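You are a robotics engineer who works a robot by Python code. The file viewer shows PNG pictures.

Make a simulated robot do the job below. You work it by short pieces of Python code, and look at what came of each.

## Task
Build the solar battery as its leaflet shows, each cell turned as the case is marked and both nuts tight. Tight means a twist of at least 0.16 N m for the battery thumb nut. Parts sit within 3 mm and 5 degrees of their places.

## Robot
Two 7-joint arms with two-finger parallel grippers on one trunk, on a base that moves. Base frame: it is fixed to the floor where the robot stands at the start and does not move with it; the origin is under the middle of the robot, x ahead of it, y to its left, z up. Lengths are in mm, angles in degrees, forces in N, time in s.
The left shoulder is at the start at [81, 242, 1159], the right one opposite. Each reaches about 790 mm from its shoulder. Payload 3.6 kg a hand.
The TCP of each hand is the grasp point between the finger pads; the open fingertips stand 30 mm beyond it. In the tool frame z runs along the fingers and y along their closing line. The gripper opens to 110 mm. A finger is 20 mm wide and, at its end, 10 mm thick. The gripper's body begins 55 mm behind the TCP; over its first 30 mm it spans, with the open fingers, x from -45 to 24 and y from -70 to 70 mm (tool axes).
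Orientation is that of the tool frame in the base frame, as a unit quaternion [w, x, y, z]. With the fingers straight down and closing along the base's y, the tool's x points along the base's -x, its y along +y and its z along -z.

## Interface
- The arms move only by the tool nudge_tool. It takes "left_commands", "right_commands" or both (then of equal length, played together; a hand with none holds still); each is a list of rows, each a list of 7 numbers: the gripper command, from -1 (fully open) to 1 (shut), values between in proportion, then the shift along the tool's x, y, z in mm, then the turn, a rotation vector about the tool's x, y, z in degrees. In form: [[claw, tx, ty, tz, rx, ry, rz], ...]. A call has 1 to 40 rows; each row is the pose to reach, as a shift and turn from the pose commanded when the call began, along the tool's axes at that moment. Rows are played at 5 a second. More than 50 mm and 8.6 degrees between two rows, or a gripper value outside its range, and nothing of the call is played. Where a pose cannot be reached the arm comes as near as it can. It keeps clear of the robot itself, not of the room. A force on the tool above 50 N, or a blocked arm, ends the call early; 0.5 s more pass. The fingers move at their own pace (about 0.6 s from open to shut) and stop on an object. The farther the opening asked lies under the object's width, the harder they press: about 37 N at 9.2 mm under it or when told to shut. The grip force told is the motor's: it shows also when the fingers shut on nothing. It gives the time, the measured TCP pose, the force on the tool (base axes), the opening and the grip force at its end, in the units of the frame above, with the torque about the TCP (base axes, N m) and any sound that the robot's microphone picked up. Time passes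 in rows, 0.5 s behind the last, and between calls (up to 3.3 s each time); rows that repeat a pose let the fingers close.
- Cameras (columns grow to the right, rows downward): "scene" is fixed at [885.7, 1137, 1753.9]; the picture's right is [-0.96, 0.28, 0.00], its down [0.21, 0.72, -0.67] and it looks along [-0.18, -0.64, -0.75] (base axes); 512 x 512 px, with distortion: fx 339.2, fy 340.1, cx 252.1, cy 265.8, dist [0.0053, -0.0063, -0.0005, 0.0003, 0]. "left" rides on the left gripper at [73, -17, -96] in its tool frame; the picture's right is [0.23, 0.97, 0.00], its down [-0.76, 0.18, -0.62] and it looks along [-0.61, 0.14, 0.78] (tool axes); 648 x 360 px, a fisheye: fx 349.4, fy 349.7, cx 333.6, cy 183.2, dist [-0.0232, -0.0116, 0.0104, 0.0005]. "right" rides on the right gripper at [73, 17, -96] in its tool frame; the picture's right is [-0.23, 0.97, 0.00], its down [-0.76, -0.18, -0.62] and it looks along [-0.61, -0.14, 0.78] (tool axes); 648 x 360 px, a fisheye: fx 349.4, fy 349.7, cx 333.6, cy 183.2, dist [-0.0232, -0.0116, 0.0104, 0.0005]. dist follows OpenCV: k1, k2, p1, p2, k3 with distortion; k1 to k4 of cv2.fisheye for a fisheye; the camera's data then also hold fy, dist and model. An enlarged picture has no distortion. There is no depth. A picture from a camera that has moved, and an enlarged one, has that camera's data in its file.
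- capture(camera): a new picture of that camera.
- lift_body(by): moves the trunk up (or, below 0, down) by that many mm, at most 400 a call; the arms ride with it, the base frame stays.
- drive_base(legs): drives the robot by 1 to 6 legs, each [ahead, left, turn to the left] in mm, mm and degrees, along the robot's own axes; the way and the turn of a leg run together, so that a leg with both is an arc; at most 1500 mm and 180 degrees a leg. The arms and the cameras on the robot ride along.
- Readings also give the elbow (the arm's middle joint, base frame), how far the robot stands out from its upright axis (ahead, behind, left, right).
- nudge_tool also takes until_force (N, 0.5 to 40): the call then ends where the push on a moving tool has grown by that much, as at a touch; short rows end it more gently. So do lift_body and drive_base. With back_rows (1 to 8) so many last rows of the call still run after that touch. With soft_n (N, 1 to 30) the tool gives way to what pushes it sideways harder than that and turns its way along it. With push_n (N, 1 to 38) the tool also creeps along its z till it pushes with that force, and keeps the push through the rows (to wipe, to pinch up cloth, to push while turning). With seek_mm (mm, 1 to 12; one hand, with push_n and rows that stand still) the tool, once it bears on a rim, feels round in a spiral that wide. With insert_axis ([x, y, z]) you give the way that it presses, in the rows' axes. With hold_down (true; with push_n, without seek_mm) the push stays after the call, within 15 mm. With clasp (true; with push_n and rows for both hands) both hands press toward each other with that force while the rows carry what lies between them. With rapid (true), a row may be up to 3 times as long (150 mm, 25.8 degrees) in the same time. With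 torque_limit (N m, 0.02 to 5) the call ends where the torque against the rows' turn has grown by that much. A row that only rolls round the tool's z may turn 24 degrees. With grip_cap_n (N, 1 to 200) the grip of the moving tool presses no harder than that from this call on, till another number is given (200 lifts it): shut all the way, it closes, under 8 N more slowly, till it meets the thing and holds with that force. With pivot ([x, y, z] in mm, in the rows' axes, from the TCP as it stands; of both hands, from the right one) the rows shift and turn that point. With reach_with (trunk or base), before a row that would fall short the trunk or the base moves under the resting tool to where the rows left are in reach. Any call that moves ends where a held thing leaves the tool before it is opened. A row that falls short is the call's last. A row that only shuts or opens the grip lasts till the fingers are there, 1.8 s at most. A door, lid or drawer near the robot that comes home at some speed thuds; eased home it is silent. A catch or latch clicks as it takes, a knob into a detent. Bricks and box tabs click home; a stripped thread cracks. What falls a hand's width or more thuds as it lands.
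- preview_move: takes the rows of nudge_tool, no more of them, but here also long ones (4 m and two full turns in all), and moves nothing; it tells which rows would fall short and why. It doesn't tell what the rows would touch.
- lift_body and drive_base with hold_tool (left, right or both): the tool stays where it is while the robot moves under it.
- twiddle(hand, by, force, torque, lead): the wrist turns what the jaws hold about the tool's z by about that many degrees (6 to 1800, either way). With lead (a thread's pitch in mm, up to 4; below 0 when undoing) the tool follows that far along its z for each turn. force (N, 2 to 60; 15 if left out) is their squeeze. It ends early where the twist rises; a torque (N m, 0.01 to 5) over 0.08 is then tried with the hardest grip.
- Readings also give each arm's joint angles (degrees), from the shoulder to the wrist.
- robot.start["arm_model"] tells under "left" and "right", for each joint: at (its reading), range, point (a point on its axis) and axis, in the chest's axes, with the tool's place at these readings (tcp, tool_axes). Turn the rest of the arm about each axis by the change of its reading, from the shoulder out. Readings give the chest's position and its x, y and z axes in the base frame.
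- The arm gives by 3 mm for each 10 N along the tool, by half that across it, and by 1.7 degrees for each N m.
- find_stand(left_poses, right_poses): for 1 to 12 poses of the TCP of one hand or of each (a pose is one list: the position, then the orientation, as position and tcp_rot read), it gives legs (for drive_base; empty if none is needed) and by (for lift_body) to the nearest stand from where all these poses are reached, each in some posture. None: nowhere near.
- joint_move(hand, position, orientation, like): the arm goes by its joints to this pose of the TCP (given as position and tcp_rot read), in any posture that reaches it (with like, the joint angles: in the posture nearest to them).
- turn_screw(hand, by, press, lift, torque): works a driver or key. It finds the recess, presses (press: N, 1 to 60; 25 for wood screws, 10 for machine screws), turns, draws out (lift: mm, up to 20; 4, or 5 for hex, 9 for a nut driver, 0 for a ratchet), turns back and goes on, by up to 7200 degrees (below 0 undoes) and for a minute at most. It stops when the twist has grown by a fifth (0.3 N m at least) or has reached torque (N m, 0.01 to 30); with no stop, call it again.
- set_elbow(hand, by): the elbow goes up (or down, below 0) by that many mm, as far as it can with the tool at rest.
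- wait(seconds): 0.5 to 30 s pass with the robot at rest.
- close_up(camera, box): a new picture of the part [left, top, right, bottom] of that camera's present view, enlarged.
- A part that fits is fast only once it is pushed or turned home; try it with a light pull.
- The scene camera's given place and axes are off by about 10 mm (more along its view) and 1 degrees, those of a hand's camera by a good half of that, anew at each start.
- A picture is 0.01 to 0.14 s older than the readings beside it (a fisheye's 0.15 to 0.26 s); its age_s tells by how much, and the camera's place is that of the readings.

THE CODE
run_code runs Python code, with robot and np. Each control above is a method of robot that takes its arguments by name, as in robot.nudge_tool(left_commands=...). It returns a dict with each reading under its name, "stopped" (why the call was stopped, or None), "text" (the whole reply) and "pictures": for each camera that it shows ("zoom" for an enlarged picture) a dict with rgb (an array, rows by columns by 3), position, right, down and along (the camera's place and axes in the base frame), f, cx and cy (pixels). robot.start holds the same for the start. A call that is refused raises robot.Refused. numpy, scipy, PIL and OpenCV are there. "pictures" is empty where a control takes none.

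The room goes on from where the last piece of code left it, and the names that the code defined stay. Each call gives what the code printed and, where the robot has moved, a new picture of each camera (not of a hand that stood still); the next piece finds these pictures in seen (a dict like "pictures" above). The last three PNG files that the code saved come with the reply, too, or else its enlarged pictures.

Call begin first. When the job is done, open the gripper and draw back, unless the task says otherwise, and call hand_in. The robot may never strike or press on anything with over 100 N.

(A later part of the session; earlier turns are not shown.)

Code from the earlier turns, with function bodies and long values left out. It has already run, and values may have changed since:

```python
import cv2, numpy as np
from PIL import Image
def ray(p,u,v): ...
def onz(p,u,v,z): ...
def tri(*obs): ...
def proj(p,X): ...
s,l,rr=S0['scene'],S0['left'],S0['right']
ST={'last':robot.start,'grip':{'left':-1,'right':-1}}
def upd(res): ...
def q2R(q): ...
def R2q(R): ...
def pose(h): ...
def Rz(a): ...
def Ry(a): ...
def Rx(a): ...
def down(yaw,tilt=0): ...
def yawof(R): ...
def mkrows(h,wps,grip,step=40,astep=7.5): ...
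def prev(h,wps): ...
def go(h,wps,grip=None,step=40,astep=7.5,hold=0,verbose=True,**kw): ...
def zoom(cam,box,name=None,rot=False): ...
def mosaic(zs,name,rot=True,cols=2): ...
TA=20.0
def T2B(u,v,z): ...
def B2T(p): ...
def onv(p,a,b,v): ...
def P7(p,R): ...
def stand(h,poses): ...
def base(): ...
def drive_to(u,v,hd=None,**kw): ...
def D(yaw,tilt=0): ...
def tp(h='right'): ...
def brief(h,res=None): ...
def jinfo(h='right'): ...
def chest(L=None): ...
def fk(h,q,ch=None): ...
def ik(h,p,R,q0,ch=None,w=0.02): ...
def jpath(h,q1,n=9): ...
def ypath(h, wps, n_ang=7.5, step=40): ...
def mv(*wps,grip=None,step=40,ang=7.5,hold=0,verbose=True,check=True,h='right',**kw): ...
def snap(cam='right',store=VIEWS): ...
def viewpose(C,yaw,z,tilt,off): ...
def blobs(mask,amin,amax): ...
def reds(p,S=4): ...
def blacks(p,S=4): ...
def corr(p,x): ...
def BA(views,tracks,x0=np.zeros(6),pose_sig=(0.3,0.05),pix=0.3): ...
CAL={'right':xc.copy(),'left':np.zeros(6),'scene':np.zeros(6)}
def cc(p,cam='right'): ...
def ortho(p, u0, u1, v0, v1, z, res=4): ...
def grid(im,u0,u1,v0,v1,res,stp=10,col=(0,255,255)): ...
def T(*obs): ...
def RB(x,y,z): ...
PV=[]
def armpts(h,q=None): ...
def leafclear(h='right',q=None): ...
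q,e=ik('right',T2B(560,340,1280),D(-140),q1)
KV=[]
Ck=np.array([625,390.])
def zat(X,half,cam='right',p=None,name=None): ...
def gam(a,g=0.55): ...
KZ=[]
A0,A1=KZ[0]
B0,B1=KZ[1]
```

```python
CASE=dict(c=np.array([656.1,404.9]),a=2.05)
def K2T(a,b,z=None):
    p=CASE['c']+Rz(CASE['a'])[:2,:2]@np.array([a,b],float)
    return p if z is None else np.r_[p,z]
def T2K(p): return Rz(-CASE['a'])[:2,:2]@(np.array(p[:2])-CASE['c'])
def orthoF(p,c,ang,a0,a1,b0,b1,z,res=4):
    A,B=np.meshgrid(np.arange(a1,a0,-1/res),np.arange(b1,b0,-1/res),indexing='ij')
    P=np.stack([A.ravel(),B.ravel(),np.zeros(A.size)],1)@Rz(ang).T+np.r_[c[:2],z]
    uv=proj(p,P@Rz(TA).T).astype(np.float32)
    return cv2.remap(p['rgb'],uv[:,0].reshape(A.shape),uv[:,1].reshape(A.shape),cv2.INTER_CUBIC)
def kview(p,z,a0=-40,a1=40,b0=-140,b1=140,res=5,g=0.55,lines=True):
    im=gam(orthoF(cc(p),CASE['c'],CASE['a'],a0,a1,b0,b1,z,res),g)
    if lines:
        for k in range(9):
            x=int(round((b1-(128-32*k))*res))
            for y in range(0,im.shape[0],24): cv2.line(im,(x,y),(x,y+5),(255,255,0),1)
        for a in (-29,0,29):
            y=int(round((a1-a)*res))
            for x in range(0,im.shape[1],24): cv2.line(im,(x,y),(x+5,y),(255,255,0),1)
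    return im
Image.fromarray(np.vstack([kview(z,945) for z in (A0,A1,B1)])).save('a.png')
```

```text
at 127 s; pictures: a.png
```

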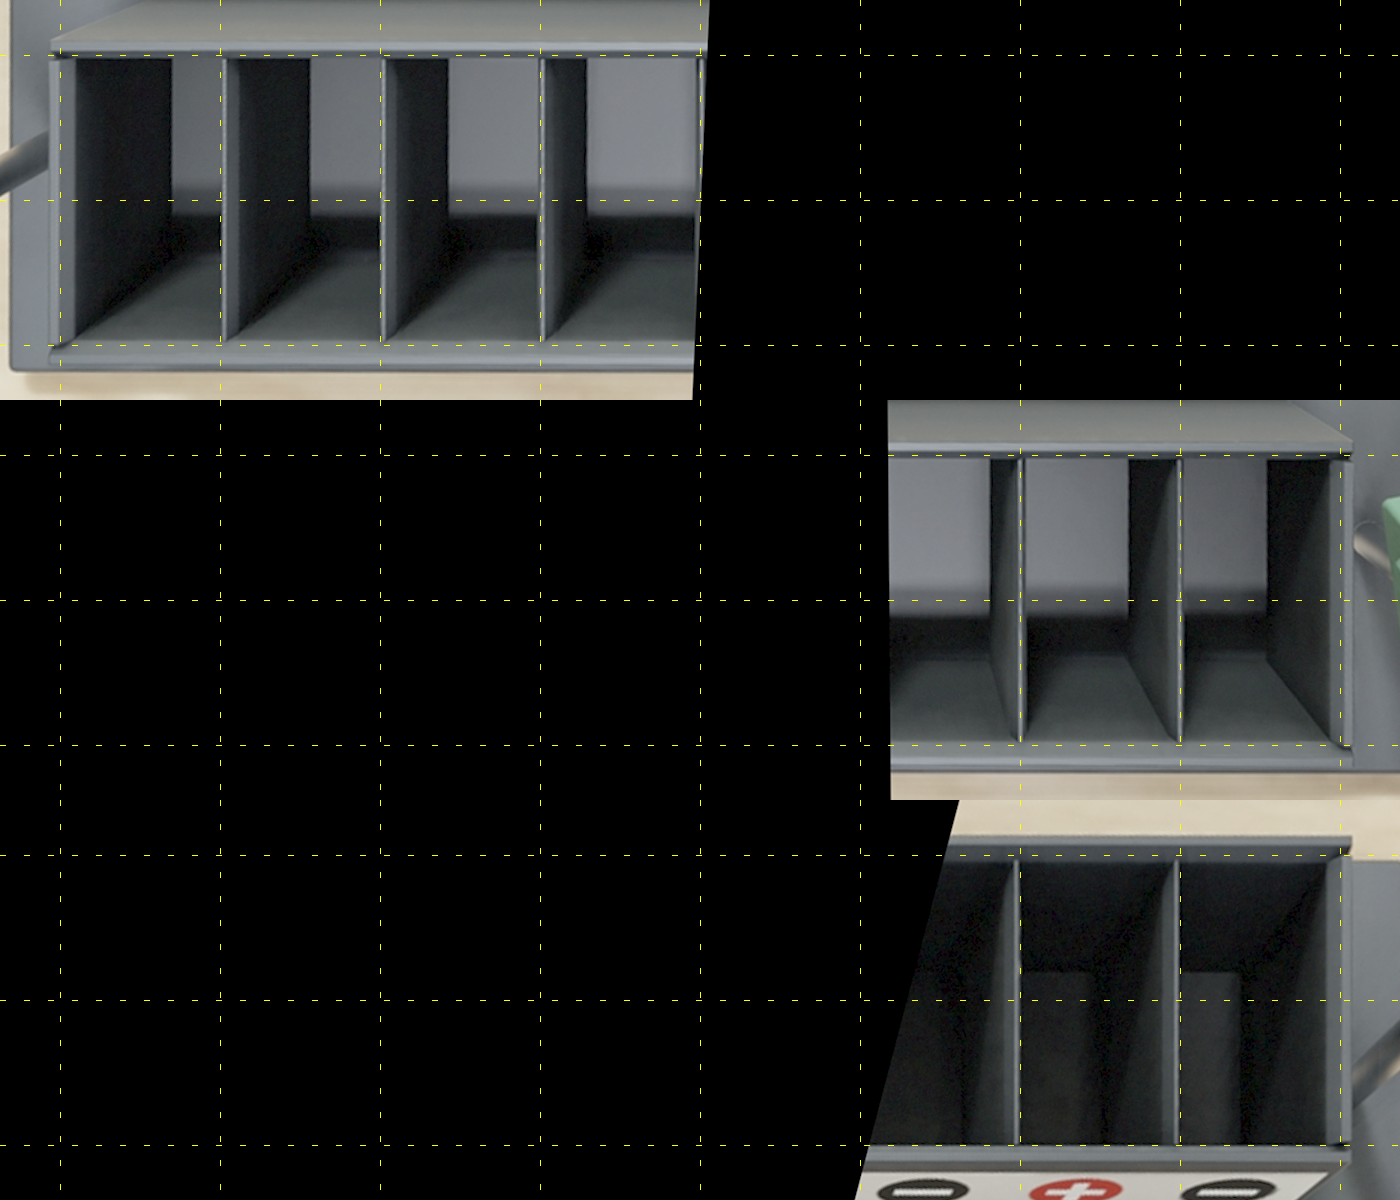

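```python
CASE['c']=CASE['c']+np.array([0,-0.1])
CELLS={1:((780.2,-271.0),(807.3,-249.8)),2:((913.0,-245.3),(934.65,-272.0)),3:((931.6,-163.3),(920.0,-195.8)),4:((1009.0,-181.6),(988.7,-153.5)),
5:((820.6,-372.4),(802.1,-343.6)),6:((909.5,-351.9),(916.9,-385.6)),7:((970.2,-323.1),(996.6,-345.7)),8:((873,-86),(840.2,-77.3))}
def cellpose(k):
    r_,b_=map(np.array,CELLS[k]); d=r_-b_; return (r_+b_)/2,np.degrees(np.arctan2(d[1],d[0]))
def chest_at(u,v,hd,zc):
    lean=np.interp(zc,[1161,1280,1320,1423,1500],[9.85,4.45,3.0,0.8,0.3]); off=np.interp(zc,[1161,1280,1320,1423,1500],[63,29,18,6,2])
    Rb=Rz(hd+TA); return T2B(u,v,0)+Rb@np.array([off,0,zc]),Rb@Ry(lean)
def simpose(st,tgt,yaw,q0=(105,62,-98,95,-115,105,-80)):
    ch=chest_at(*st); q,e=ik('right',T2B(*tgt),D(yaw),q0,ch)
    P,Rt,pts=fk('right',q,ch); pts=np.array([B2T(x) for x in list(pts)+[P]])
    s_=np.concatenate([np.linspace(pts[i],pts[i+1],10) for i in range(1,7)])
    d=np.maximum(0,np.maximum(np.array([500,-235,0])-s_,s_-np.array([675,175,1155])))
    return q.round(0),round(e,1),pts[3].round(0),round(np.linalg.norm(d,axis=1).min())
STANDS={1:(150,-300,40,1320),5:(150,-330,40,1320),2:(190,-250,50,1320),6:(190,-330,50,1320),3:(190,-200,55,1320),8:(190,-220,50,1320),4:(200,-200,72,1280),7:(200,-350,70,1280)}
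for k,st in STANDS.items():
    c,ph=cellpose(k); print(k,c,round(ph),simpose(st,(*c,986),-90),simpose(st,(*c,1200),-90)[1:])
for b in (112,-112): print(simpose((110,560,35,1320),K2T(0,b,988),-88))
```

```text
1 [ 793.75 -260.4 ] -142 (array([  80.,   50.,  -97.,   71., -117.,   85.,  -52.]), np.float64(0.0), array([ 642., -489., 1267.]), 121) (np.float64(0.0), array([ 641., -505., 1369.]), 130)
5 [ 811.35 -358.  ] -57 (array([  81.,   58.,  -99.,   74., -115.,   83.,  -58.]), np.float64(0.0), array([ 636., -565., 1275.]), 184) (np.float64(0.0), array([ 631., -583., 1365.]), 189)
2 [ 923.83 -258.65] 129 (array([  79.,   63.,  -99.,   56., -107.,   82.,  -70.]), np.float64(0.0), array([ 706., -422., 1275.]), 203) (np.float64(0.0), array([ 703., -443., 1361.]), 237)
6 [ 913.2  -368.75] 102 (array([  80.,   69., -101.,   64., -107.,   80.,  -69.]), np.float64(0.0), array([ 701., -534., 1283.]), 266) (np.float64(0.0), array([ 695., -555., 1354.]), 277)
3 [ 925.8  -179.55] 70 (array([  79.,   67., -100.,   59., -106.,   81.,  -67.]), np.float64(0.0), array([ 718., -352., 1280.]), 167) (np.float64(0.0), array([ 714., -374., 1355.]), 196)
8 [856.6  -81.65] -15 (array([  80.,   48.,  -96.,   61., -115.,   86.,  -52.]), np.float64(0.0), array([ 706., -313., 1264.]), 122) (np.float64(0.0), array([ 708., -329., 1368.]), 187)
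4 [ 998.85 -167.55] -54 (array([  89.,   88., -110.,   51.,  -98.,   83.,  -82.]), np.float64(0.0), array([ 752., -290., 1265.]), 123) (np.float64(0.0), array([ 752., -288., 1298.]), 125)
7 [ 983.4 -334.4] 139 (array([  92.,   91., -111.,   59., -101.,   83.,  -78.]), np.float64(0.0), array([ 746., -472., 1267.]), 204) (np.float64(0.0), array([ 746., -468., 1292.]), 204)
(array([  81.,   63., -100.,  103., -125.,   84.,  -39.]), np.float64(0.0), array([ 565.,  260., 1279.]), 150)
(array([  92.,   94., -115.,  104., -118.,   76.,  -67.]), np.float64(0.0), array([ 460.,  128., 1307.]), 85)
at 127 s; pictures: none, as the robot has not moved
```

```python
def legs_to(pts):
    x,y,h0=ST['last']['robot x, y, heading']; legs=[]
    for w in pts:
        if len(w)==1:
            if abs(w[0]+TA-h0)>1: legs.append([0.,0.,float(w[0]+TA-h0)]); h0=w[0]+TA
        else:
            t=T2B(w[0],w[1],0); d=Rz(-h0)@(t-np.array([x,y,0]))
            if np.linalg.norm(d)>4: legs.append([float(d[0]),float(d[1]),0.]); x,y=t[:2]
    return legs
def drive(*pts):
    h0=ST['last']['robot x, y, heading'][2]
    legs=legs_to(pts)
    if not legs: return
    res=upd(robot.drive_base(legs=legs)); ST['yaw']+=res['robot x, y, heading'][2]-h0
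    print('base',np.round(base(),1),'t',res['time_s'],'stop',res['stopped'])
    if res['stopped']: raise RuntimeError(res['text'])
    return res
def trunk(zc,hold=None):
    by=zc-ST['last']['chest position'][2]
    if abs(by)>12:
        res=upd(robot.lift_body(by=float(by),**({'hold_tool':hold} if hold else {})))
        if res['stopped']: print(res['text'])
def armlow():
    s_=armpts('right'); m=(s_[:,0]>430)&(s_[:,0]<740); return round(s_[m,2].min()) if m.any() else 9999
def G(w): return float(1-w/55.)
mv((680,430,1230,-90,0)); 
drive((120,620),(30,)); brief('right')
b=base()
mv((800,440,1215,-90,0)); jinfo(); print('low',armlow())
```

```text
r t 129.8 p [ 681.8  429.8 1230.1] yaw -90.3 z [-0.01 -0.01 -1.  ] F [-2.  -0.1  0.2] T [-0.01  0.03 -0.01] w 110.1 gf 0.0 stop None
base [117.6 619.6  30.1] t 132.1 stop None
r t 132.1 p [ 701.4  613.3 1229.8] yaw -65.4 z [ 0.   -0.01 -1.  ] F [-0.2  0.5 -0.6] T [ 0.   -0.02 -0.01] w 110.1 gf 0.1 stop None
r t 134.2 p [ 800.1  439.5 1215.6] yaw -90.0 z [-0. -0. -1.] F [ 0.8  0.4 -1.3] T [0.   0.01 0.  ] w 110.1 gf 0.1 stop None
  joints [111.2, 60.1, -103.7, 66.4, -122.4, 118.0, -93.9] elbow [ 551.  294. 1373.] chest [ 135.  629. 1325.] [280.0, -80.0]
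low 1354
at 134 s; pictures: scene, right, left
```

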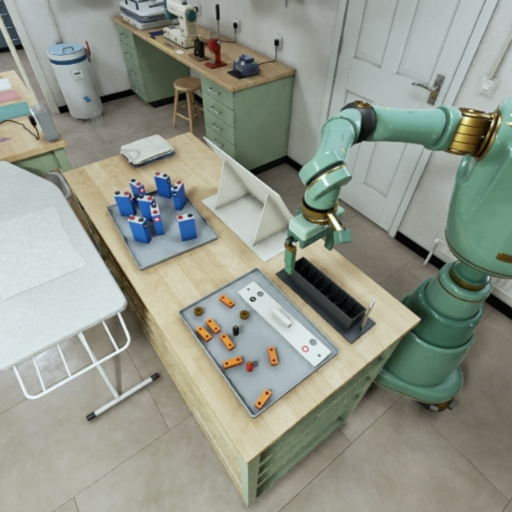

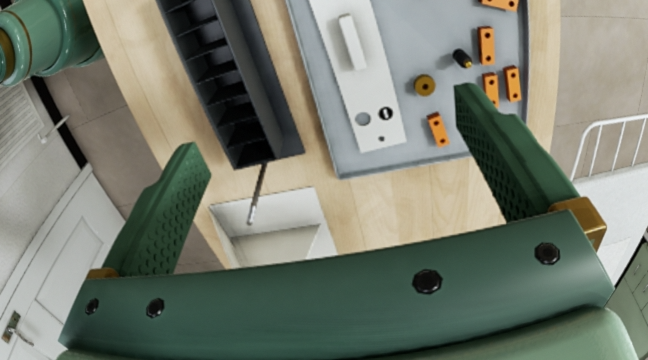

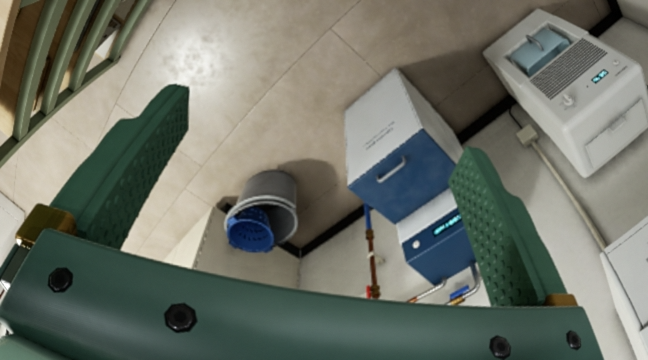

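```python
def to_tray(k):
    st=STANDS[k]; assert armlow()>1270 and tp()[0][0]>770
    drive((st[0],st[1]),(st[2],)); trunk(st[3],'right'); brief('right')
def discs(p,zp,cam='right'):
    q=cc(p,cam); return [B2T(onz(q,*b['c'],zp))[:2] for b in reds(p)],[B2T(onz(q,*b['c'],zp))[:2] for b in blacks(p)]
def zdiscs(z,zp):
    # discs in an enlarged picture
    a=cv2.GaussianBlur(z['rgb'],(0,0),1.0).astype(float); q=cc(z)
    mr=(a[...,0]-np.maximum(a[...,1],a[...,2])>50)&(a[...,1]<0.66*a[...,0])&(np.abs(a[...,1]-a[...,2])<30)
    mb=(a.max(2)<120)&(a.max(2)-a.min(2)<20)
    mb=cv2.morphologyEx(mb.astype(np.uint8),cv2.MORPH_OPEN,np.ones((7,7),np.uint8))
    out=[]
    for m in (mr,mb):
        o=[]
        for b in blobs(m,1500,60000):
            P=np.array([B2T(onz(q,*h,zp))[:2] for h in b['hull']])
            A=np.c_[2*P,np.ones(len(P))]; s_=np.linalg.lstsq(A,(P**2).sum(1),rcond=None)[0]; c=s_[:2]; r_=np.sqrt(s_[2]+c@c)
            e=np.std(np.linalg.norm(P-c,axis=1))
            if 8<r_<11.5 and e<0.7: o.append((c,r_,e))
        out.append(o)
    return out
def hover_cell(k,sgn,yaw_hint):
    c,ph=cellpose(k); y=ph+90*sgn; y+=360*round((yaw_hint-y)/360)
    p0=tp()[0]
    mv((*c,max(1180,p0[2]-30),(y+ST['yaw'])/2),(*c,1075,y),grip=G(76)); jinfo(); print('clear',leafclear())
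    robot.wait(seconds=0.5)
    z=zat((*c,986.5),70,name='a.png'); R_,B_=zdiscs(z,986.5); print(R_,B_)
    r_=min(R_,key=lambda o:np.linalg.norm(o[0]-CELLS[k][0]))[0]; b_=min(B_,key=lambda o:np.linalg.norm(o[0]-CELLS[k][1]))[0]
    print('shift',r_-CELLS[k][0],b_-CELLS[k][1],'len',np.linalg.norm(r_-b_))
    assert abs(np.linalg.norm(r_-b_)-34.3)<1.5
    CELLS[k]=(r_,b_); c,ph=cellpose(k); y=ph+90*sgn; y+=360*round((yaw_hint-y)/360)
    return c,y
to_tray(1)
c,y=hover_cell(1,1,-52); print(c,y)
```

```text
base [ 151.3 -296.9   40.1] t 142.2 stop None
r t 142.2 p [ 856.  -358.9 1216. ] yaw -80.3 z [-0. -0. -1.] F [ 0.5 -0.4 -0.4] T [ 0.01  0.01 -0.01] w 110.1 gf 0.1 stop None
r t 144.1 p [ 791.2 -259.7 1073.8] yaw -51.9 z [-0. -0. -1.] F [-0.3 -0.8  0.7] T [ 0.02  0.   -0.02] w 76.1 gf 0.0 stop None
  joints [91.7, 53.9, -99.3, 79.3, -117.8, 95.6, -91.7] elbow [ 645. -504. 1316.] chest [ 166. -285. 1325.] [280.0, -80.0]
clear (119, 160)
[(array([ 781.24, -269.03]), np.float64(9.720459958792253), np.float64(0.1463528210782776))] [(array([ 807.74, -248.  ]), np.float64(9.952283580156958), np.float64(0.1764984791599009))]
shift [1.04 1.97] [0.44 1.8 ] len 33.825226789112534
[ 794.49 -258.51] -51.55630651283218
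at 145 s; pictures: scene, right, left, a.png
```

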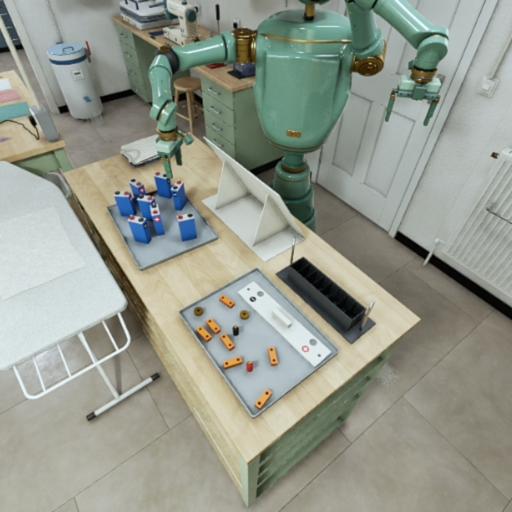

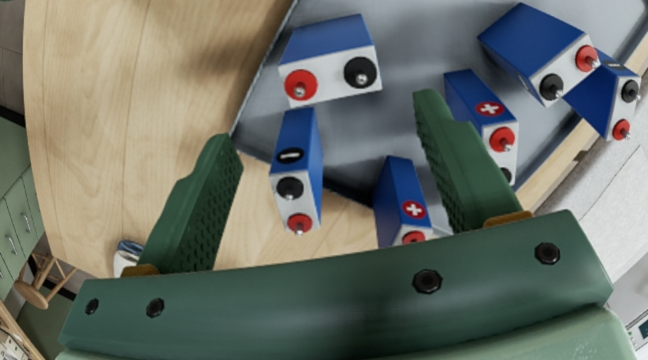

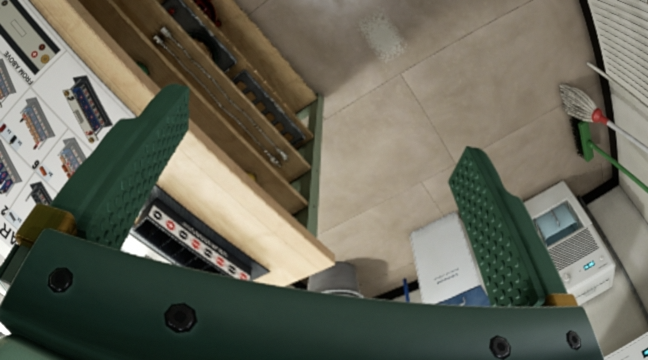

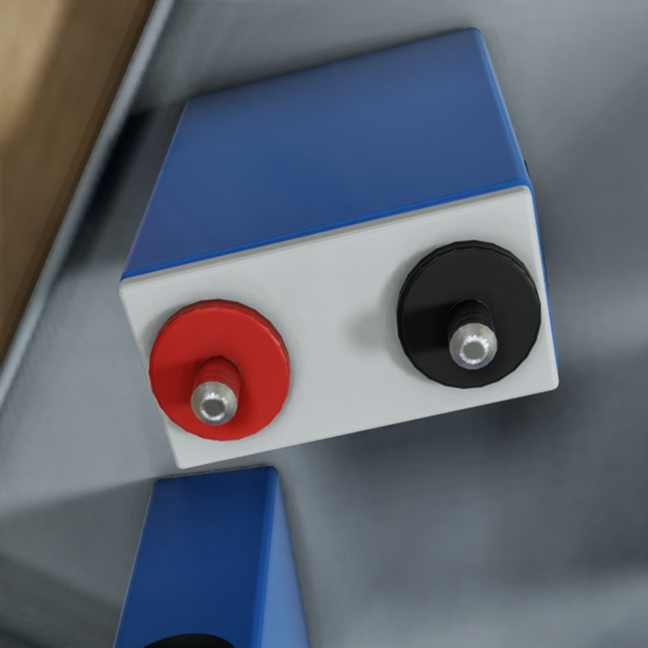

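```python
def settle(t=0.5): return upd(robot.wait(seconds=t))
def toolcam(z):
    # the picture's camera, in the tool frame (calibrated)
    q=dict(z); q['position'],q['right'],q['down'],q['along']=CAMT; return q
# given mount, averaged from start and present readings
def mount(p,L):
    P=np.array(L['right_position']);R=q2R(L['right_tcp_rot'])
    return R.T@(np.array(p['position'])-P),R.T@np.array([p['right'],p['down'],p['along']]).T
settle(); p=robot.capture(camera='right'); print(p.keys()); print(mount(p['pictures']['right'],ST['last']))
print(mount(rr,robot.start))
brief('right')
mv((*c,1030,y),(*c,987,y),step=25,until_force=6); settle(); brief('right')
z=zat((*c,986.5),110,name='a.png')
p=robot.capture(camera='right');print(mount(p['pictures']['right'],ST['last']))
print(zdiscs(z,986.5))
```

```text
dict_keys(['stopped', 'text', 'taken', 'pictures'])
(array([ 71.48,  17.11, -95.05]), array([[-0.23, -0.76, -0.61],
       [ 0.97, -0.18, -0.14],
       [-0.  , -0.62,  0.78]]))
(array([ 72.09,  16.9 , -95.06]), array([[-0.23, -0.76, -0.61],
       [ 0.97, -0.18, -0.14],
       [-0.  , -0.62,  0.78]]))
r t 145.1 p [ 791.5 -259.7 1073.9] yaw -51.9 z [-0. -0. -1.] F [ 0.8 -0.2 -0.3] T [-0.03  0.    0.  ] w 76.1 gf 0.0 stop None
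r t 149.1 p [ 794.5 -259.   987.8] yaw -51.7 z [ 0.  0. -1.] F [-0.1 -0.7  0.3] T [-0.   -0.03 -0.01] w 76.1 gf 0.1 stop None
r t 149.6 p [ 795.  -258.6  988.2] yaw -51.7 z [ 0.  0. -1.] F [0.1 0.1 0. ] T [ 0.02 -0.01  0.02] w 76.1 gf 0.1 stop None
(array([ 71.99,  15.93, -95.36]), array([[-0.23, -0.76, -0.61],
       [ 0.97, -0.18, -0.14],
       [ 0.  , -0.62,  0.78]]))
[[(array([ 779.54, -270.8 ]), np.float64(9.970943409426592), np.float64(0.32322896323250816))], []]
at 150 s; pictures: scene, right, a.png
```

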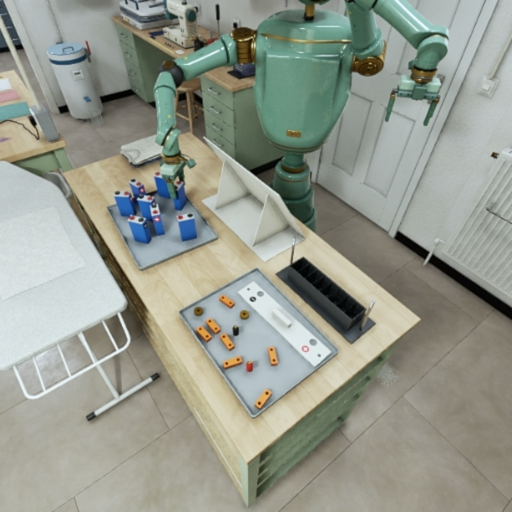

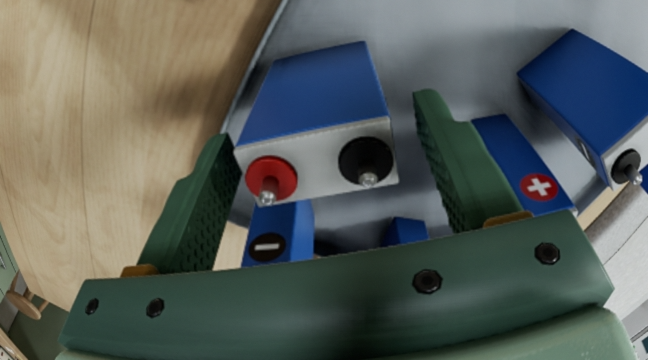

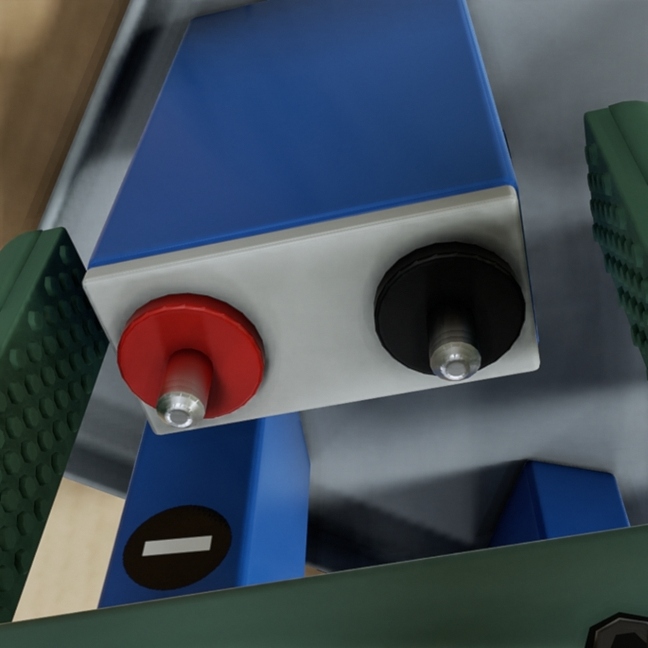

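```python
MS=[mount(rr,robot.start),mount(p['pictures']['right'],ST['last'])]
def cap(cam='right'):
    settle(); p=robot.capture(camera=cam)['pictures'][cam]
    if cam=='right': MS.append(mount(p,ST['last']))
    return p
def mountmean():
    P=np.mean([m[0] for m in MS],0); U,_,Vt=np.linalg.svd(np.mean([m[1] for m in MS],0)); return P,U@Vt
def tc(z):
    P,Rm=mountmean(); q=dict(z); q['position']=P; q['right'],q['down'],q['along']=Rm.T; return corr(q,CAL['right'])
for nm,uv in dict(nl=(85,275),nr=(516,186),fr=(539,369),fl=(159,435)).items():
    print(nm,[onz(tc(z),*uv,zt).round(1) for zt in (2,4,6)])
def grip(w,h='right',n=2,**kw):
    g=G(w) if w>0 else 1.0; ST['grip'][h]=g
    res=upd(robot.nudge_tool(**{h+'_commands':[[g,0,0,0,0,0,0]]*n},**kw)); brief(h); return res
grip(40,n=3)
p0=tp()[0]
mv((p0[0],p0[1],1020,y),step=20); cap(); brief('right')
z=zoom('right',[200,20,420,240],'a.png')
```

```text
nl [array([ 15.6, -27.4,   2. ]), array([ 14.5, -28.4,   4. ]), array([ 13.3, -29.4,   6. ])]
nr [array([15.9, 26. ,  2. ]), array([14.8, 26.1,  4. ]), array([13.7, 26.2,  6. ])]
fr [array([-11.8,  25.7,   2. ]), array([-13.5,  25.8,   4. ]), array([-15.2,  25.9,   6. ])]
fl [array([-11.9, -28. ,   2. ]), array([-13.5, -29. ,   4. ]), array([-15.2, -30. ,   6. ])]
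r t 150.6 p [ 795.1 -258.9  987.7] yaw -51.7 z [ 0.  0. -1.] F [0.  0.9 0.3] T [ 0.07 -0.04  0.02] w 55.8 gf 36.9 stop None
r t 151.5 p [ 795.7 -260.  1020.7] yaw -51.7 z [ 0.  0. -1.] F [ 0.2  0.8 -3.4] T [-0.02 -0.   -0.01] w 55.8 gf 37.3 stop None
r t 152.0 p [ 795.4 -258.5 1020.7] yaw -51.7 z [ 0.  0. -1.] F [-0.5  0.2 -3.9] T [-0.   -0.01  0.  ] w 55.8 gf 37.0 stop None
at 152 s; pictures: scene, right, a.png
```

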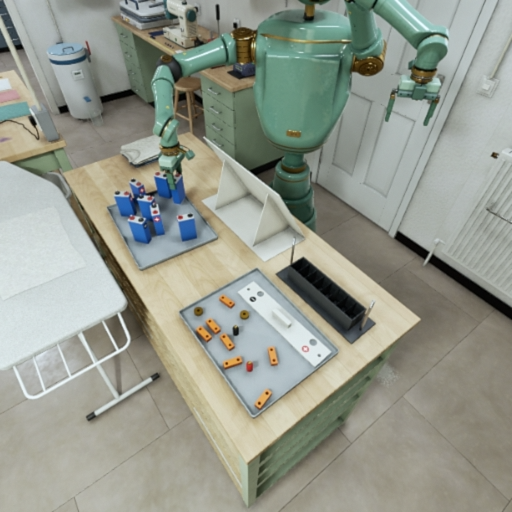

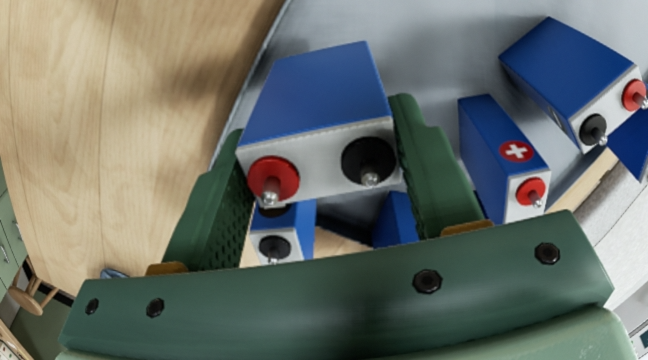

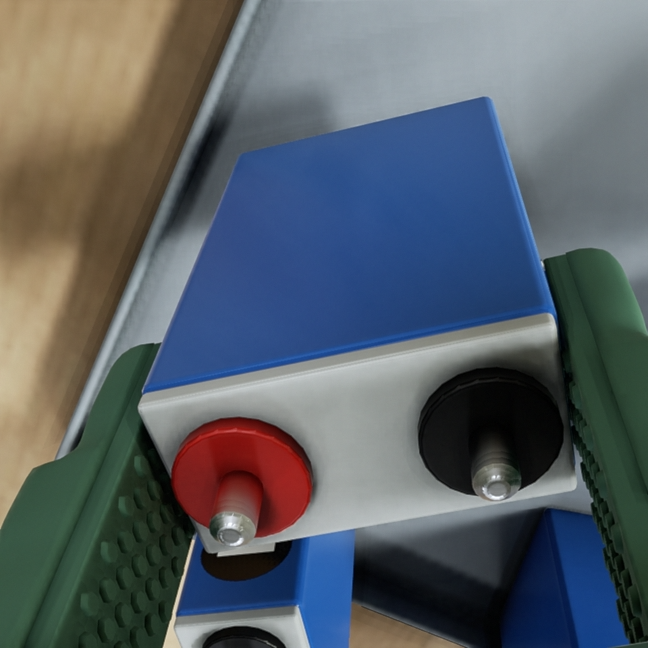

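```python
q=tc(z)
for nm,uv in dict(nl=(139,403),nr=(553,316),fr=(577,490),fl=(205,556)).items():
    print(nm,[onz(q,*uv,zt).round(1) for zt in (2,4,6)])
for nm,uv in dict(bl=(240,153),br=(489,96)).items():
    print(nm,[onz(q,*uv,zt).round(1) for zt in (94,98,102)])
for nm,uv in dict(sr=(232,534),sb=(497,488)).items():
    print(nm,[onz(q,*uv,zt).round(1) for zt in (-14,-12,-10,-8)])
print(mountmean())
ZH1=z
```

```text
nl [array([ 15. , -27.1,   2. ]), array([ 13.9, -28. ,   4. ]), array([ 12.8, -29. ,   6. ])]
nr [array([15.6, 26.7,  2. ]), array([14.5, 26.8,  4. ]), array([13.4, 26.9,  6. ])]
fr [array([-12.1,  26.7,   2. ]), array([-13.8,  26.9,   4. ]), array([-15.5,  27. ,   6. ])]
fl [array([-12.4, -28.3,   2. ]), array([-14.1, -29.3,   4. ]), array([-15.8, -30.3,   6. ])]
bl [array([ 16.3, -26.1,  94. ]), array([ 15.1, -27.1,  98. ]), array([ 14. , -28.1, 102. ])]
br [array([15.8, 26.1, 94. ]), array([14.7, 26.3, 98. ]), array([ 13.5,  26.4, 102. ])]
sr [array([  3.8, -15.9, -14. ]), array([  2.2, -16.8, -12. ]), array([  0.6, -17.7, -10. ]), array([ -1. , -18.5,  -8. ])]
sb [array([  3.7,  16.6, -14. ]), array([  2.1,  16.5, -12. ]), array([  0.5,  16.4, -10. ]), array([-1.1, 16.3, -8. ])]
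(array([ 72.17,  16.44, -95.15]), array([[-0.23, -0.76, -0.61],
       [ 0.97, -0.18, -0.14],
       [ 0.  , -0.62,  0.78]]))
at 152 s; pictures: none, as the robot has not moved
```

```python
def carry_pose(yaw=-88,z=1215):
    u,v,hd=base(); x=np.array([u,v])+Rz(hd)[:2,:2]@np.array([499,-496.]); return (*x,z,yaw+hd-30)
def to_case(yaw=-88):
    p0=tp()[0]; cp=carry_pose(yaw)
    if p0[2]<1110: mv((p0[0],p0[1],1130,ST['yaw']),cp,verbose=False)
    else: mv(cp,verbose=False)
    trunk(1325,'right')
    assert armlow()>1270 and tp()[0][0]>770,(armlow(),tp())
    drive((30,),(130,base()[1]+100),(120,620)); brief('right')
def slot(k): return K2T(0,(4.5-k)*32)
to_case()
k=7; yp=CASE['a']-90
mv((*slot(k),1180,yp),(*slot(k),1075,yp)); jinfo(); print(leafclear())
p=cap(); brief('right')
z=zoom('right',[230,0,410,180],'a.png')
```

```text
base [112.6 621.3  29.9] t 160.7 stop None
r t 160.7 p [ 798.8  446.1 1215. ] yaw -87.7 z [-0. -0. -1.] F [-0.4  1.  -3.6] T [ 0.03 -0.01  0.  ] w 55.8 gf 36.9 stop None
r t 162.8 p [ 658.1  324.9 1075.9] yaw -87.7 z [-0.  0. -1.] F [-0.1 -0.1 -3.1] T [0.02 0.02 0.04] w 55.8 gf 37.3 stop None
  joints [106.4, 96.3, -112.9, 106.6, -123.9, 97.8, -81.1] elbow [ 426.  161. 1310.] chest [ 133.  632. 1325.] [260.0, -90.0]
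(141, 156)
r t 163.3 p [ 658.4  324.7 1075.8] yaw -87.7 z [-0.  0. -1.] F [ 0.3 -0.4 -3.7] T [ 0.01 -0.04 -0.02] w 55.8 gf 36.6 stop None
at 163 s; pictures: scene, right, left, a.png
```

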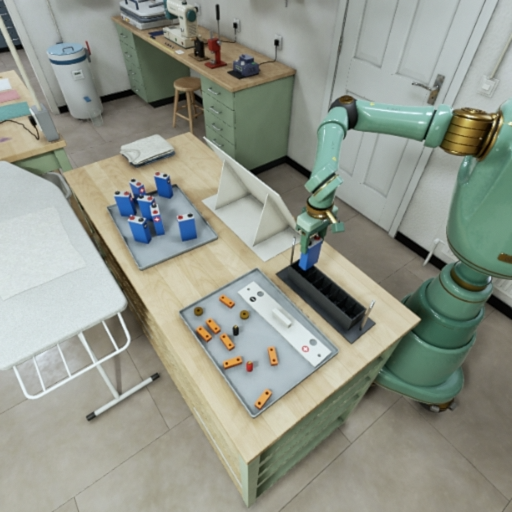

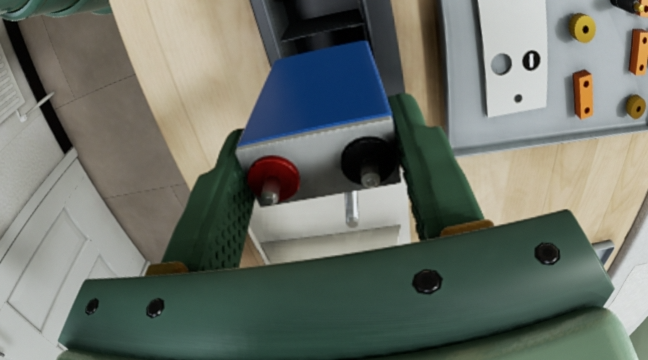

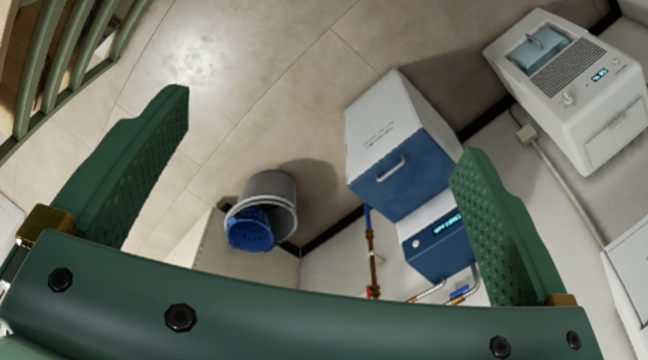

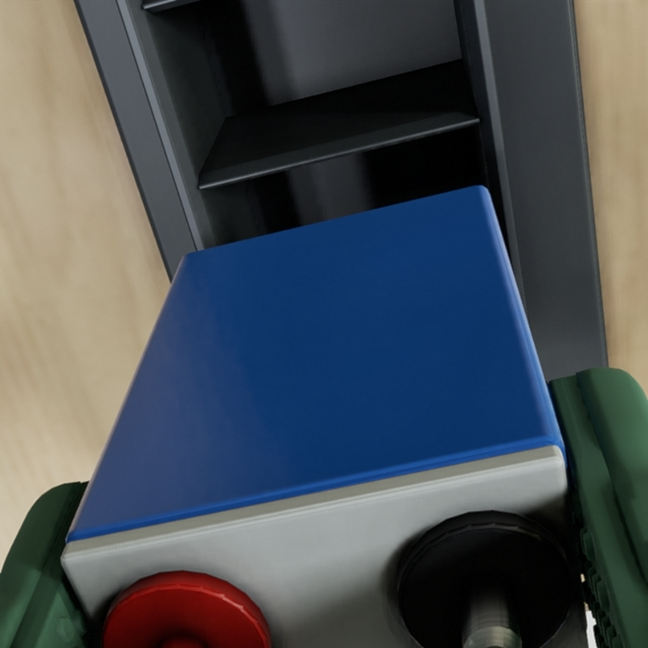

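```python
def orthoT(z,x0,x1,y0,y1,zt,res=8):
    # tool frame; picture up=+x, right=+y
    A,B=np.meshgrid(np.arange(x1,x0,-1/res),np.arange(y0,y1,1/res),indexing='ij')
    uv=proj(tc(z),np.stack([A.ravel(),B.ravel(),np.full(A.size,zt)],1)).astype(np.float32)
    return cv2.remap(z['rgb'],uv[:,0].reshape(A.shape),uv[:,1].reshape(A.shape),cv2.INTER_CUBIC)
def dotl(im,p0,p1,col=(255,255,0),gap=14):
    p0=np.array(p0,float);p1=np.array(p1,float);n=int(np.linalg.norm(p1-p0)/gap)+1
    for t in np.linspace(0,1,n): cv2.circle(im,tuple(np.round(p0+(p1-p0)*t).astype(int)),1,col,-1)
def tview(z,zt,xs,ys,box=(0,56,-42,42),res=10,g=0.55):
    x0,x1,y0,y1=box; im=gam(orthoT(z,*box,zt,res),g)
    for x in xs: dotl(im,(0,(x1-x)*res),(im.shape[1],(x1-x)*res)); cv2.putText(im,str(x),(2,int((x1-x)*res)-3),0,.4,(255,255,0))
    for y in ys: dotl(im,((y-y0)*res,0),((y-y0)*res,im.shape[0])); cv2.putText(im,str(y),(int((y-y0)*res)+3,12),0,.4,(255,255,0))
    return im
mv((*slot(k),1050,yp),step=20); p=cap(); brief('right')
z=zoom('right',[255,0,385,130])
zt=tp()[0][2]-945
Image.fromarray(np.vstack([tview(z,zt,(16,48),(-28.5,0,28.5)),tview(z,99,(14,),(-28,0,28),box=(0,30,-42,42))])).save('a.png'); print(slot(k),zt)
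```

```text
r t 164.1 p [ 658.3  324.7 1048. ] yaw -88.1 z [-0.01  0.   -1.  ] F [-0.3  0.1 -3. ] T [ 0.02 -0.01 -0.02] w 55.8 gf 37.1 stop None
r t 164.6 p [ 658.4  324.7 1048.4] yaw -88.1 z [-0.  0. -1.] F [-0.2  0.2 -2.4] T [0.   0.01 0.02] w 55.8 gf 37.0 stop None
[658.96 324.85] 103.39999999999986
at 165 s; pictures: scene, right, a.png
```

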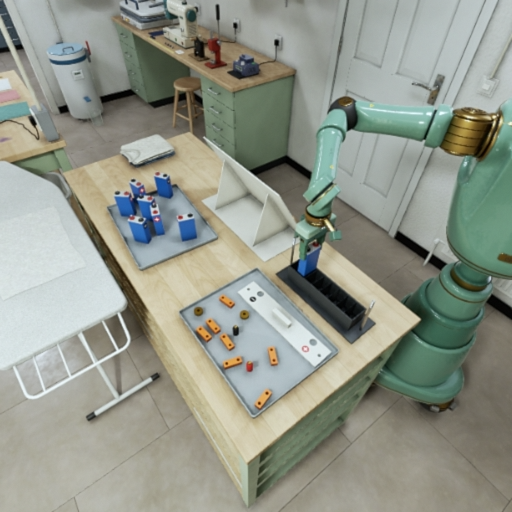

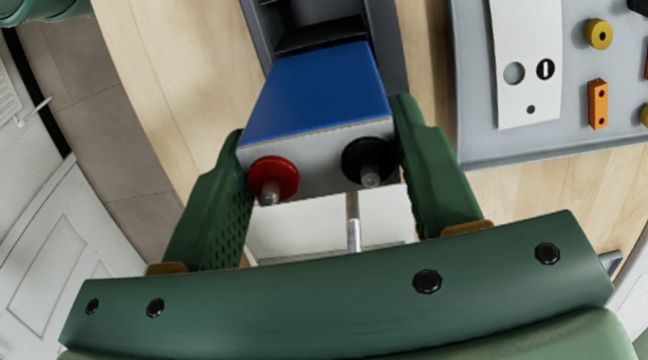

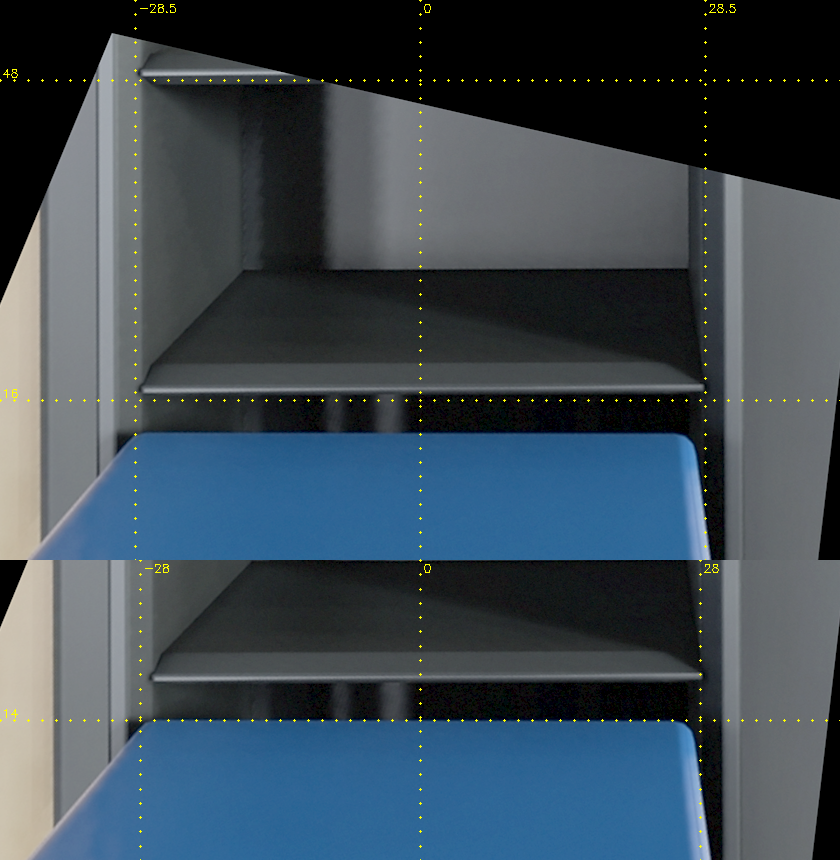

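```python
def rel(d,rot=(0,0,0),n=None,step=10,hold=0,h='right',g=None,verbose=True,**kw):
    # shift d and turn rot in the tool frame, from the commanded pose
    d=np.array(d,float); rot=np.array(rot,float)
    n=n or max(1,int(np.ceil(max(np.linalg.norm(d)/step,np.linalg.norm(rot)/7))))
    if g is not None: ST['grip'][h]=g
    g=ST['grip'][h]
    rows=[[g]+[float(x) for x in np.r_[d,rot]*i/n] for i in range(1,n+1)]; rows+=[rows[-1]]*hold
    res=upd(robot.nudge_tool(**{h+'_commands':rows},**kw))
    if verbose: brief(h)
    return res
rel((1.0,0.6,0))
res=rel((0,0,20),step=3,until_force=8)
if not res['stopped']:
    res=rel((0,0,45),step=4,until_force=8)
print(res['text'][-300:])
```

```text
r t 165.1 p [ 658.9  326.4 1049.5] yaw -88.1 z [-0.  0. -1.] F [ 0.3 -0.2 -2.8] T [ 0.    0.   -0.02] w 55.8 gf 37.1 stop None
r t 167.0 p [ 659.2  325.4 1029.5] yaw -88.1 z [-0.01  0.   -1.  ] F [-0.5  0.5 -3.1] T [ 0.01 -0.01  0.01] w 55.8 gf 36.8 stop None
r t 169.9 p [658.7 325.1 992. ] yaw -88.1 z [-0.01  0.   -1.  ] F [-1.9 -0.  -1.2] T [ 0.03 -0.01  0.01] w 55.8 gf 36.5 stop stopped in row 12 (right hand): the force on the tool changed by as much as was asked; the commanded pose now lies on the row's line, as far along as the tool got
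 618.0]
chest position: [-91.0, 639.0, 1325.0]
chest axes: [[0.6396, 0.7669, -0.0521], [-0.7679, 0.6405, 0.0001], [0.0335, 0.04, 0.9986]]
stopped in row 12 (right hand): the force on the tool changed by as much as was asked; the commanded pose now lies on the row's line, as far along as the tool got
at 170 s; pictures: scene, right
```

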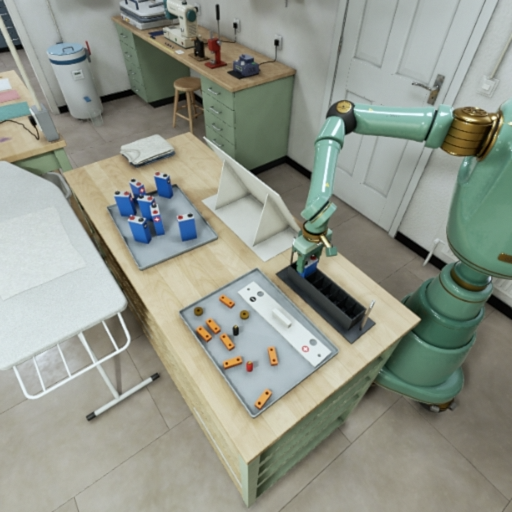

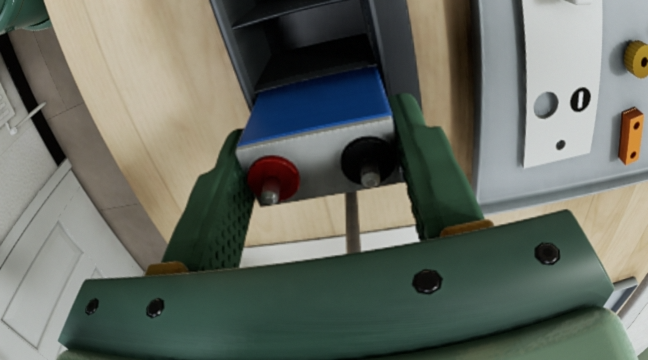

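```python
rel((0,0,3),step=1.5,hold=2); rel((0,0,-2.5))
grip(76)
mv((*slot(k),1100,yp)); p=cap(); brief('right')
z=zat((*slot(k),990),70,name='a.png',p=p)
R_,B_=zdiscs(z,990.5); print([T2K(o[0]) for o in R_],[T2K(o[0]) for o in B_])
```

```text
r t 170.7 p [658.5 325.1 991.9] yaw -88.1 z [-0.  0. -1.] F [-2.7 -1.5  5.8] T [-0.04 -0.01  0.01] w 55.8 gf 37.1 stop None
r t 171.3 p [658.5 325.2 991.9] yaw -88.1 z [-0. -0. -1.] F [-0.1 -2.4 -2.6] T [-0.07 -0.08  0.02] w 55.8 gf 37.2 stop None
r t 172.4 p [659.1 325.7 992. ] yaw -88.1 z [-0. -0. -1.] F [0.  0.9 0.2] T [-0.03  0.    0.  ] w 76.1 gf 0.0 stop None
r t 173.6 p [ 658.5  324.2 1098.9] yaw -88.1 z [ 0. -0. -1.] F [ 0.4 -0.1 -0.1] T [ 0.05  0.01 -0.01] w 76.1 gf 0.0 stop None
r t 174.1 p [ 658.5  324.1 1098.9] yaw -88.1 z [-0. -0. -1.] F [0.2 0.2 0.3] T [-0.   -0.01  0.  ] w 76.1 gf 0.0 stop None
[array([-15.86, -79.29])] []
at 174 s; pictures: scene, right, a.png
```

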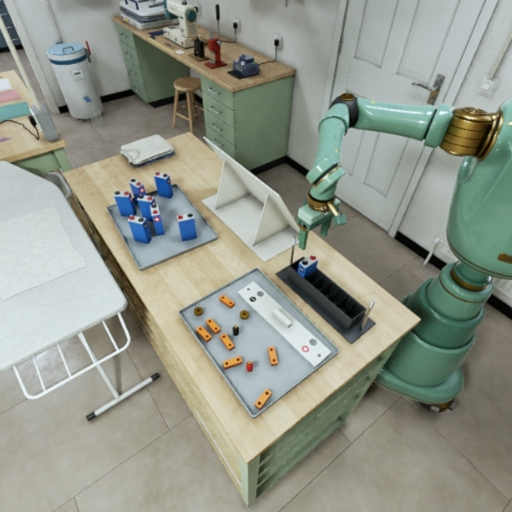

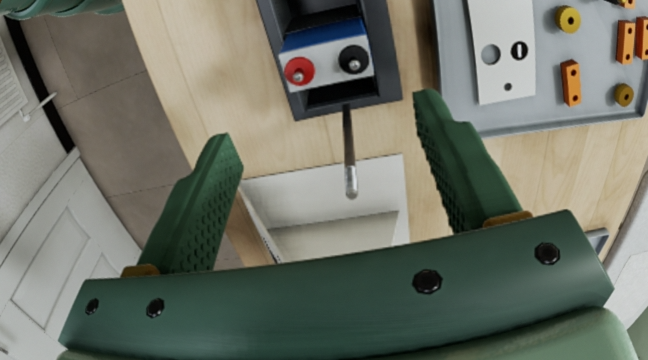

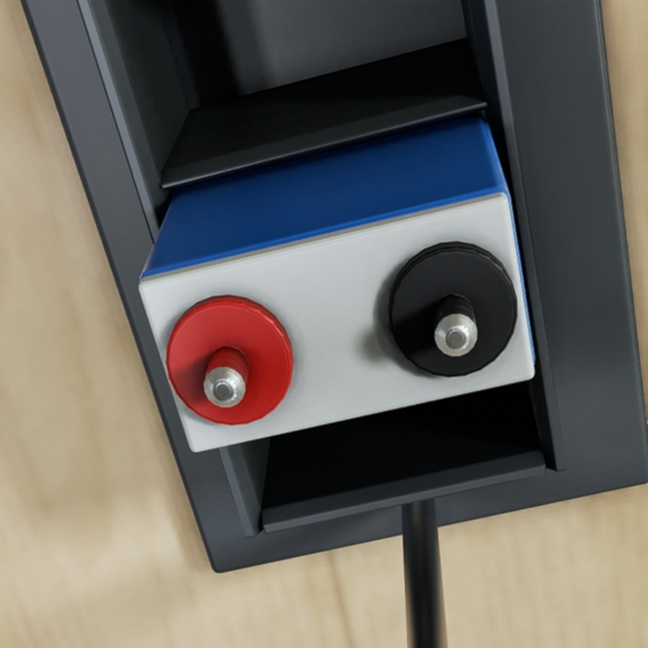

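```python
def from_case(k):
    p0=tp()[0]; mv((p0[0],p0[1],1150,ST['yaw']),carry_pose(-88),verbose=False)
    st=STANDS[k]; assert armlow()>1270 and tp()[0][0]>770
    drive((st[0],st[1]),(st[2],)); trunk(st[3],'right'); brief('right')
def hover_cell(k,sgn,yaw_hint,w=76):
    c,ph=cellpose(k); y=ph+90*sgn; y+=360*round((yaw_hint-y)/360)
    p0=tp()[0]
    mv((*c,1140,y),(*c,1075,y),grip=G(w),verbose=False); p=cap(); brief('right'); jinfo(); print('clear',leafclear())
    z=zat((*c,986.5),70,name='a.png',p=p); R_,B_=zdiscs(z,986.0)
    old=[np.array(x) for x in CELLS[k]]; new=[]
    for o,L in zip(old,(R_,B_)):
        L=[x[0] for x in L if np.linalg.norm(x[0]-o)<6]; new.append(L[0] if L else None)
    print('shift',[None if n is None else n-o for n,o in zip(new,old)])
    if new[0] is None and new[1] is None: raise RuntimeError('no discs')
    if new[0] is None: new[0]=old[0]+new[1]-old[1]
    if new[1] is None: new[1]=old[1]+new[0]-old[0]
    assert abs(np.linalg.norm(new[0]-new[1])-34)<1.5
    CELLS[k]=tuple(new); c,ph=cellpose(k); y=ph+90*sgn; y+=360*round((yaw_hint-y)/360)
    return c,y
def inhand_cell(name='b.png'):
    z=zoom('right',[215,25,415,225])
    im=np.hstack([tview(z,4.3,(-14,0,14),(-28,0,28),box=(-22,22,-36,36),res=8,g=0.8),tview(z,99,(14,),(-28,0,28),box=(-10,34,-36,36),res=8,g=0.8)])
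    Image.fromarray(im).save(name); return z
def take_cell(c,y):
    res=mv((*c,1030,y),(*c,987.5,y),step=25,until_force=6,verbose=False)
    assert not res['stopped'],res['text']
    settle(); brief('right'); jinfo(); print('clear',leafclear())
    r_=grip(40,n=3); assert 54<r_['right_gripper_width']<57.5
    rel((0,0,-35),step=18); cap(); brief('right'); return inhand_cell()
from_case(6)
c,y=hover_cell(6,1,-168)
z=take_cell(c,y)
```

```text
base [ 198.1 -330.    50. ] t 185.4 stop None
r t 185.4 p [ 895.2 -275.5 1216.7] yaw -68.4 z [ 0.  0. -1.] F [ 0.8 -0.1 -0.1] T [-0.01  0.04 -0.01] w 76.1 gf 0.0 stop None
r t 189.5 p [ 910.9 -369.1 1074.1] yaw -167.7 z [-0. -0. -1.] F [ 0.2 -0.3  0.3] T [0.   0.03 0.04] w 76.1 gf 0.1 stop None
  joints [80.0, 74.8, -84.2, 73.7, -122.0, 99.5, 5.8] elbow [ 699. -562. 1303.] chest [ 209. -316. 1326.] None
clear (271, 148)
shift [array([-1.62,  1.31]), array([-1.36,  1.29])]
r t 194.1 p [ 912.8 -367.9  987.7] yaw -167.1 z [ 0.01  0.   -1.  ] F [-0.3  0.2  0.4] T [-0.   -0.03  0.02] w 76.1 gf 0.0 stop None
  joints [68.2, 70.0, -83.6, 66.9, -115.4, 84.0, 9.4] elbow [ 704. -547. 1270.] chest [ 209. -316. 1326.] None
clear (267, 117)
r t 195.7 p [ 912.7 -366.7  988.4] yaw -167.1 z [ 0.01  0.   -1.  ] F [ 0.5 -0.1 -0.6] T [ 0.01 -0.    0.01] w 55.9 gf 36.9 stop None
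r t 196.6 p [ 914.7 -365.5 1023.4] yaw -167.1 z [ 0.  0. -1.] F [-0.1  0.1 -2.9] T [0.02 0.02 0.  ] w 55.9 gf 37.1 stop None
r t 197.1 p [ 912.1 -366.6 1022.8] yaw -167.1 z [ 0.  0. -1.] F [ 0.2  0.7 -3.4] T [-0.04 -0.03 -0.01] w 55.9 gf 37.5 stop None
at 197 s; pictures: scene, right, left, a.png, b.png
```

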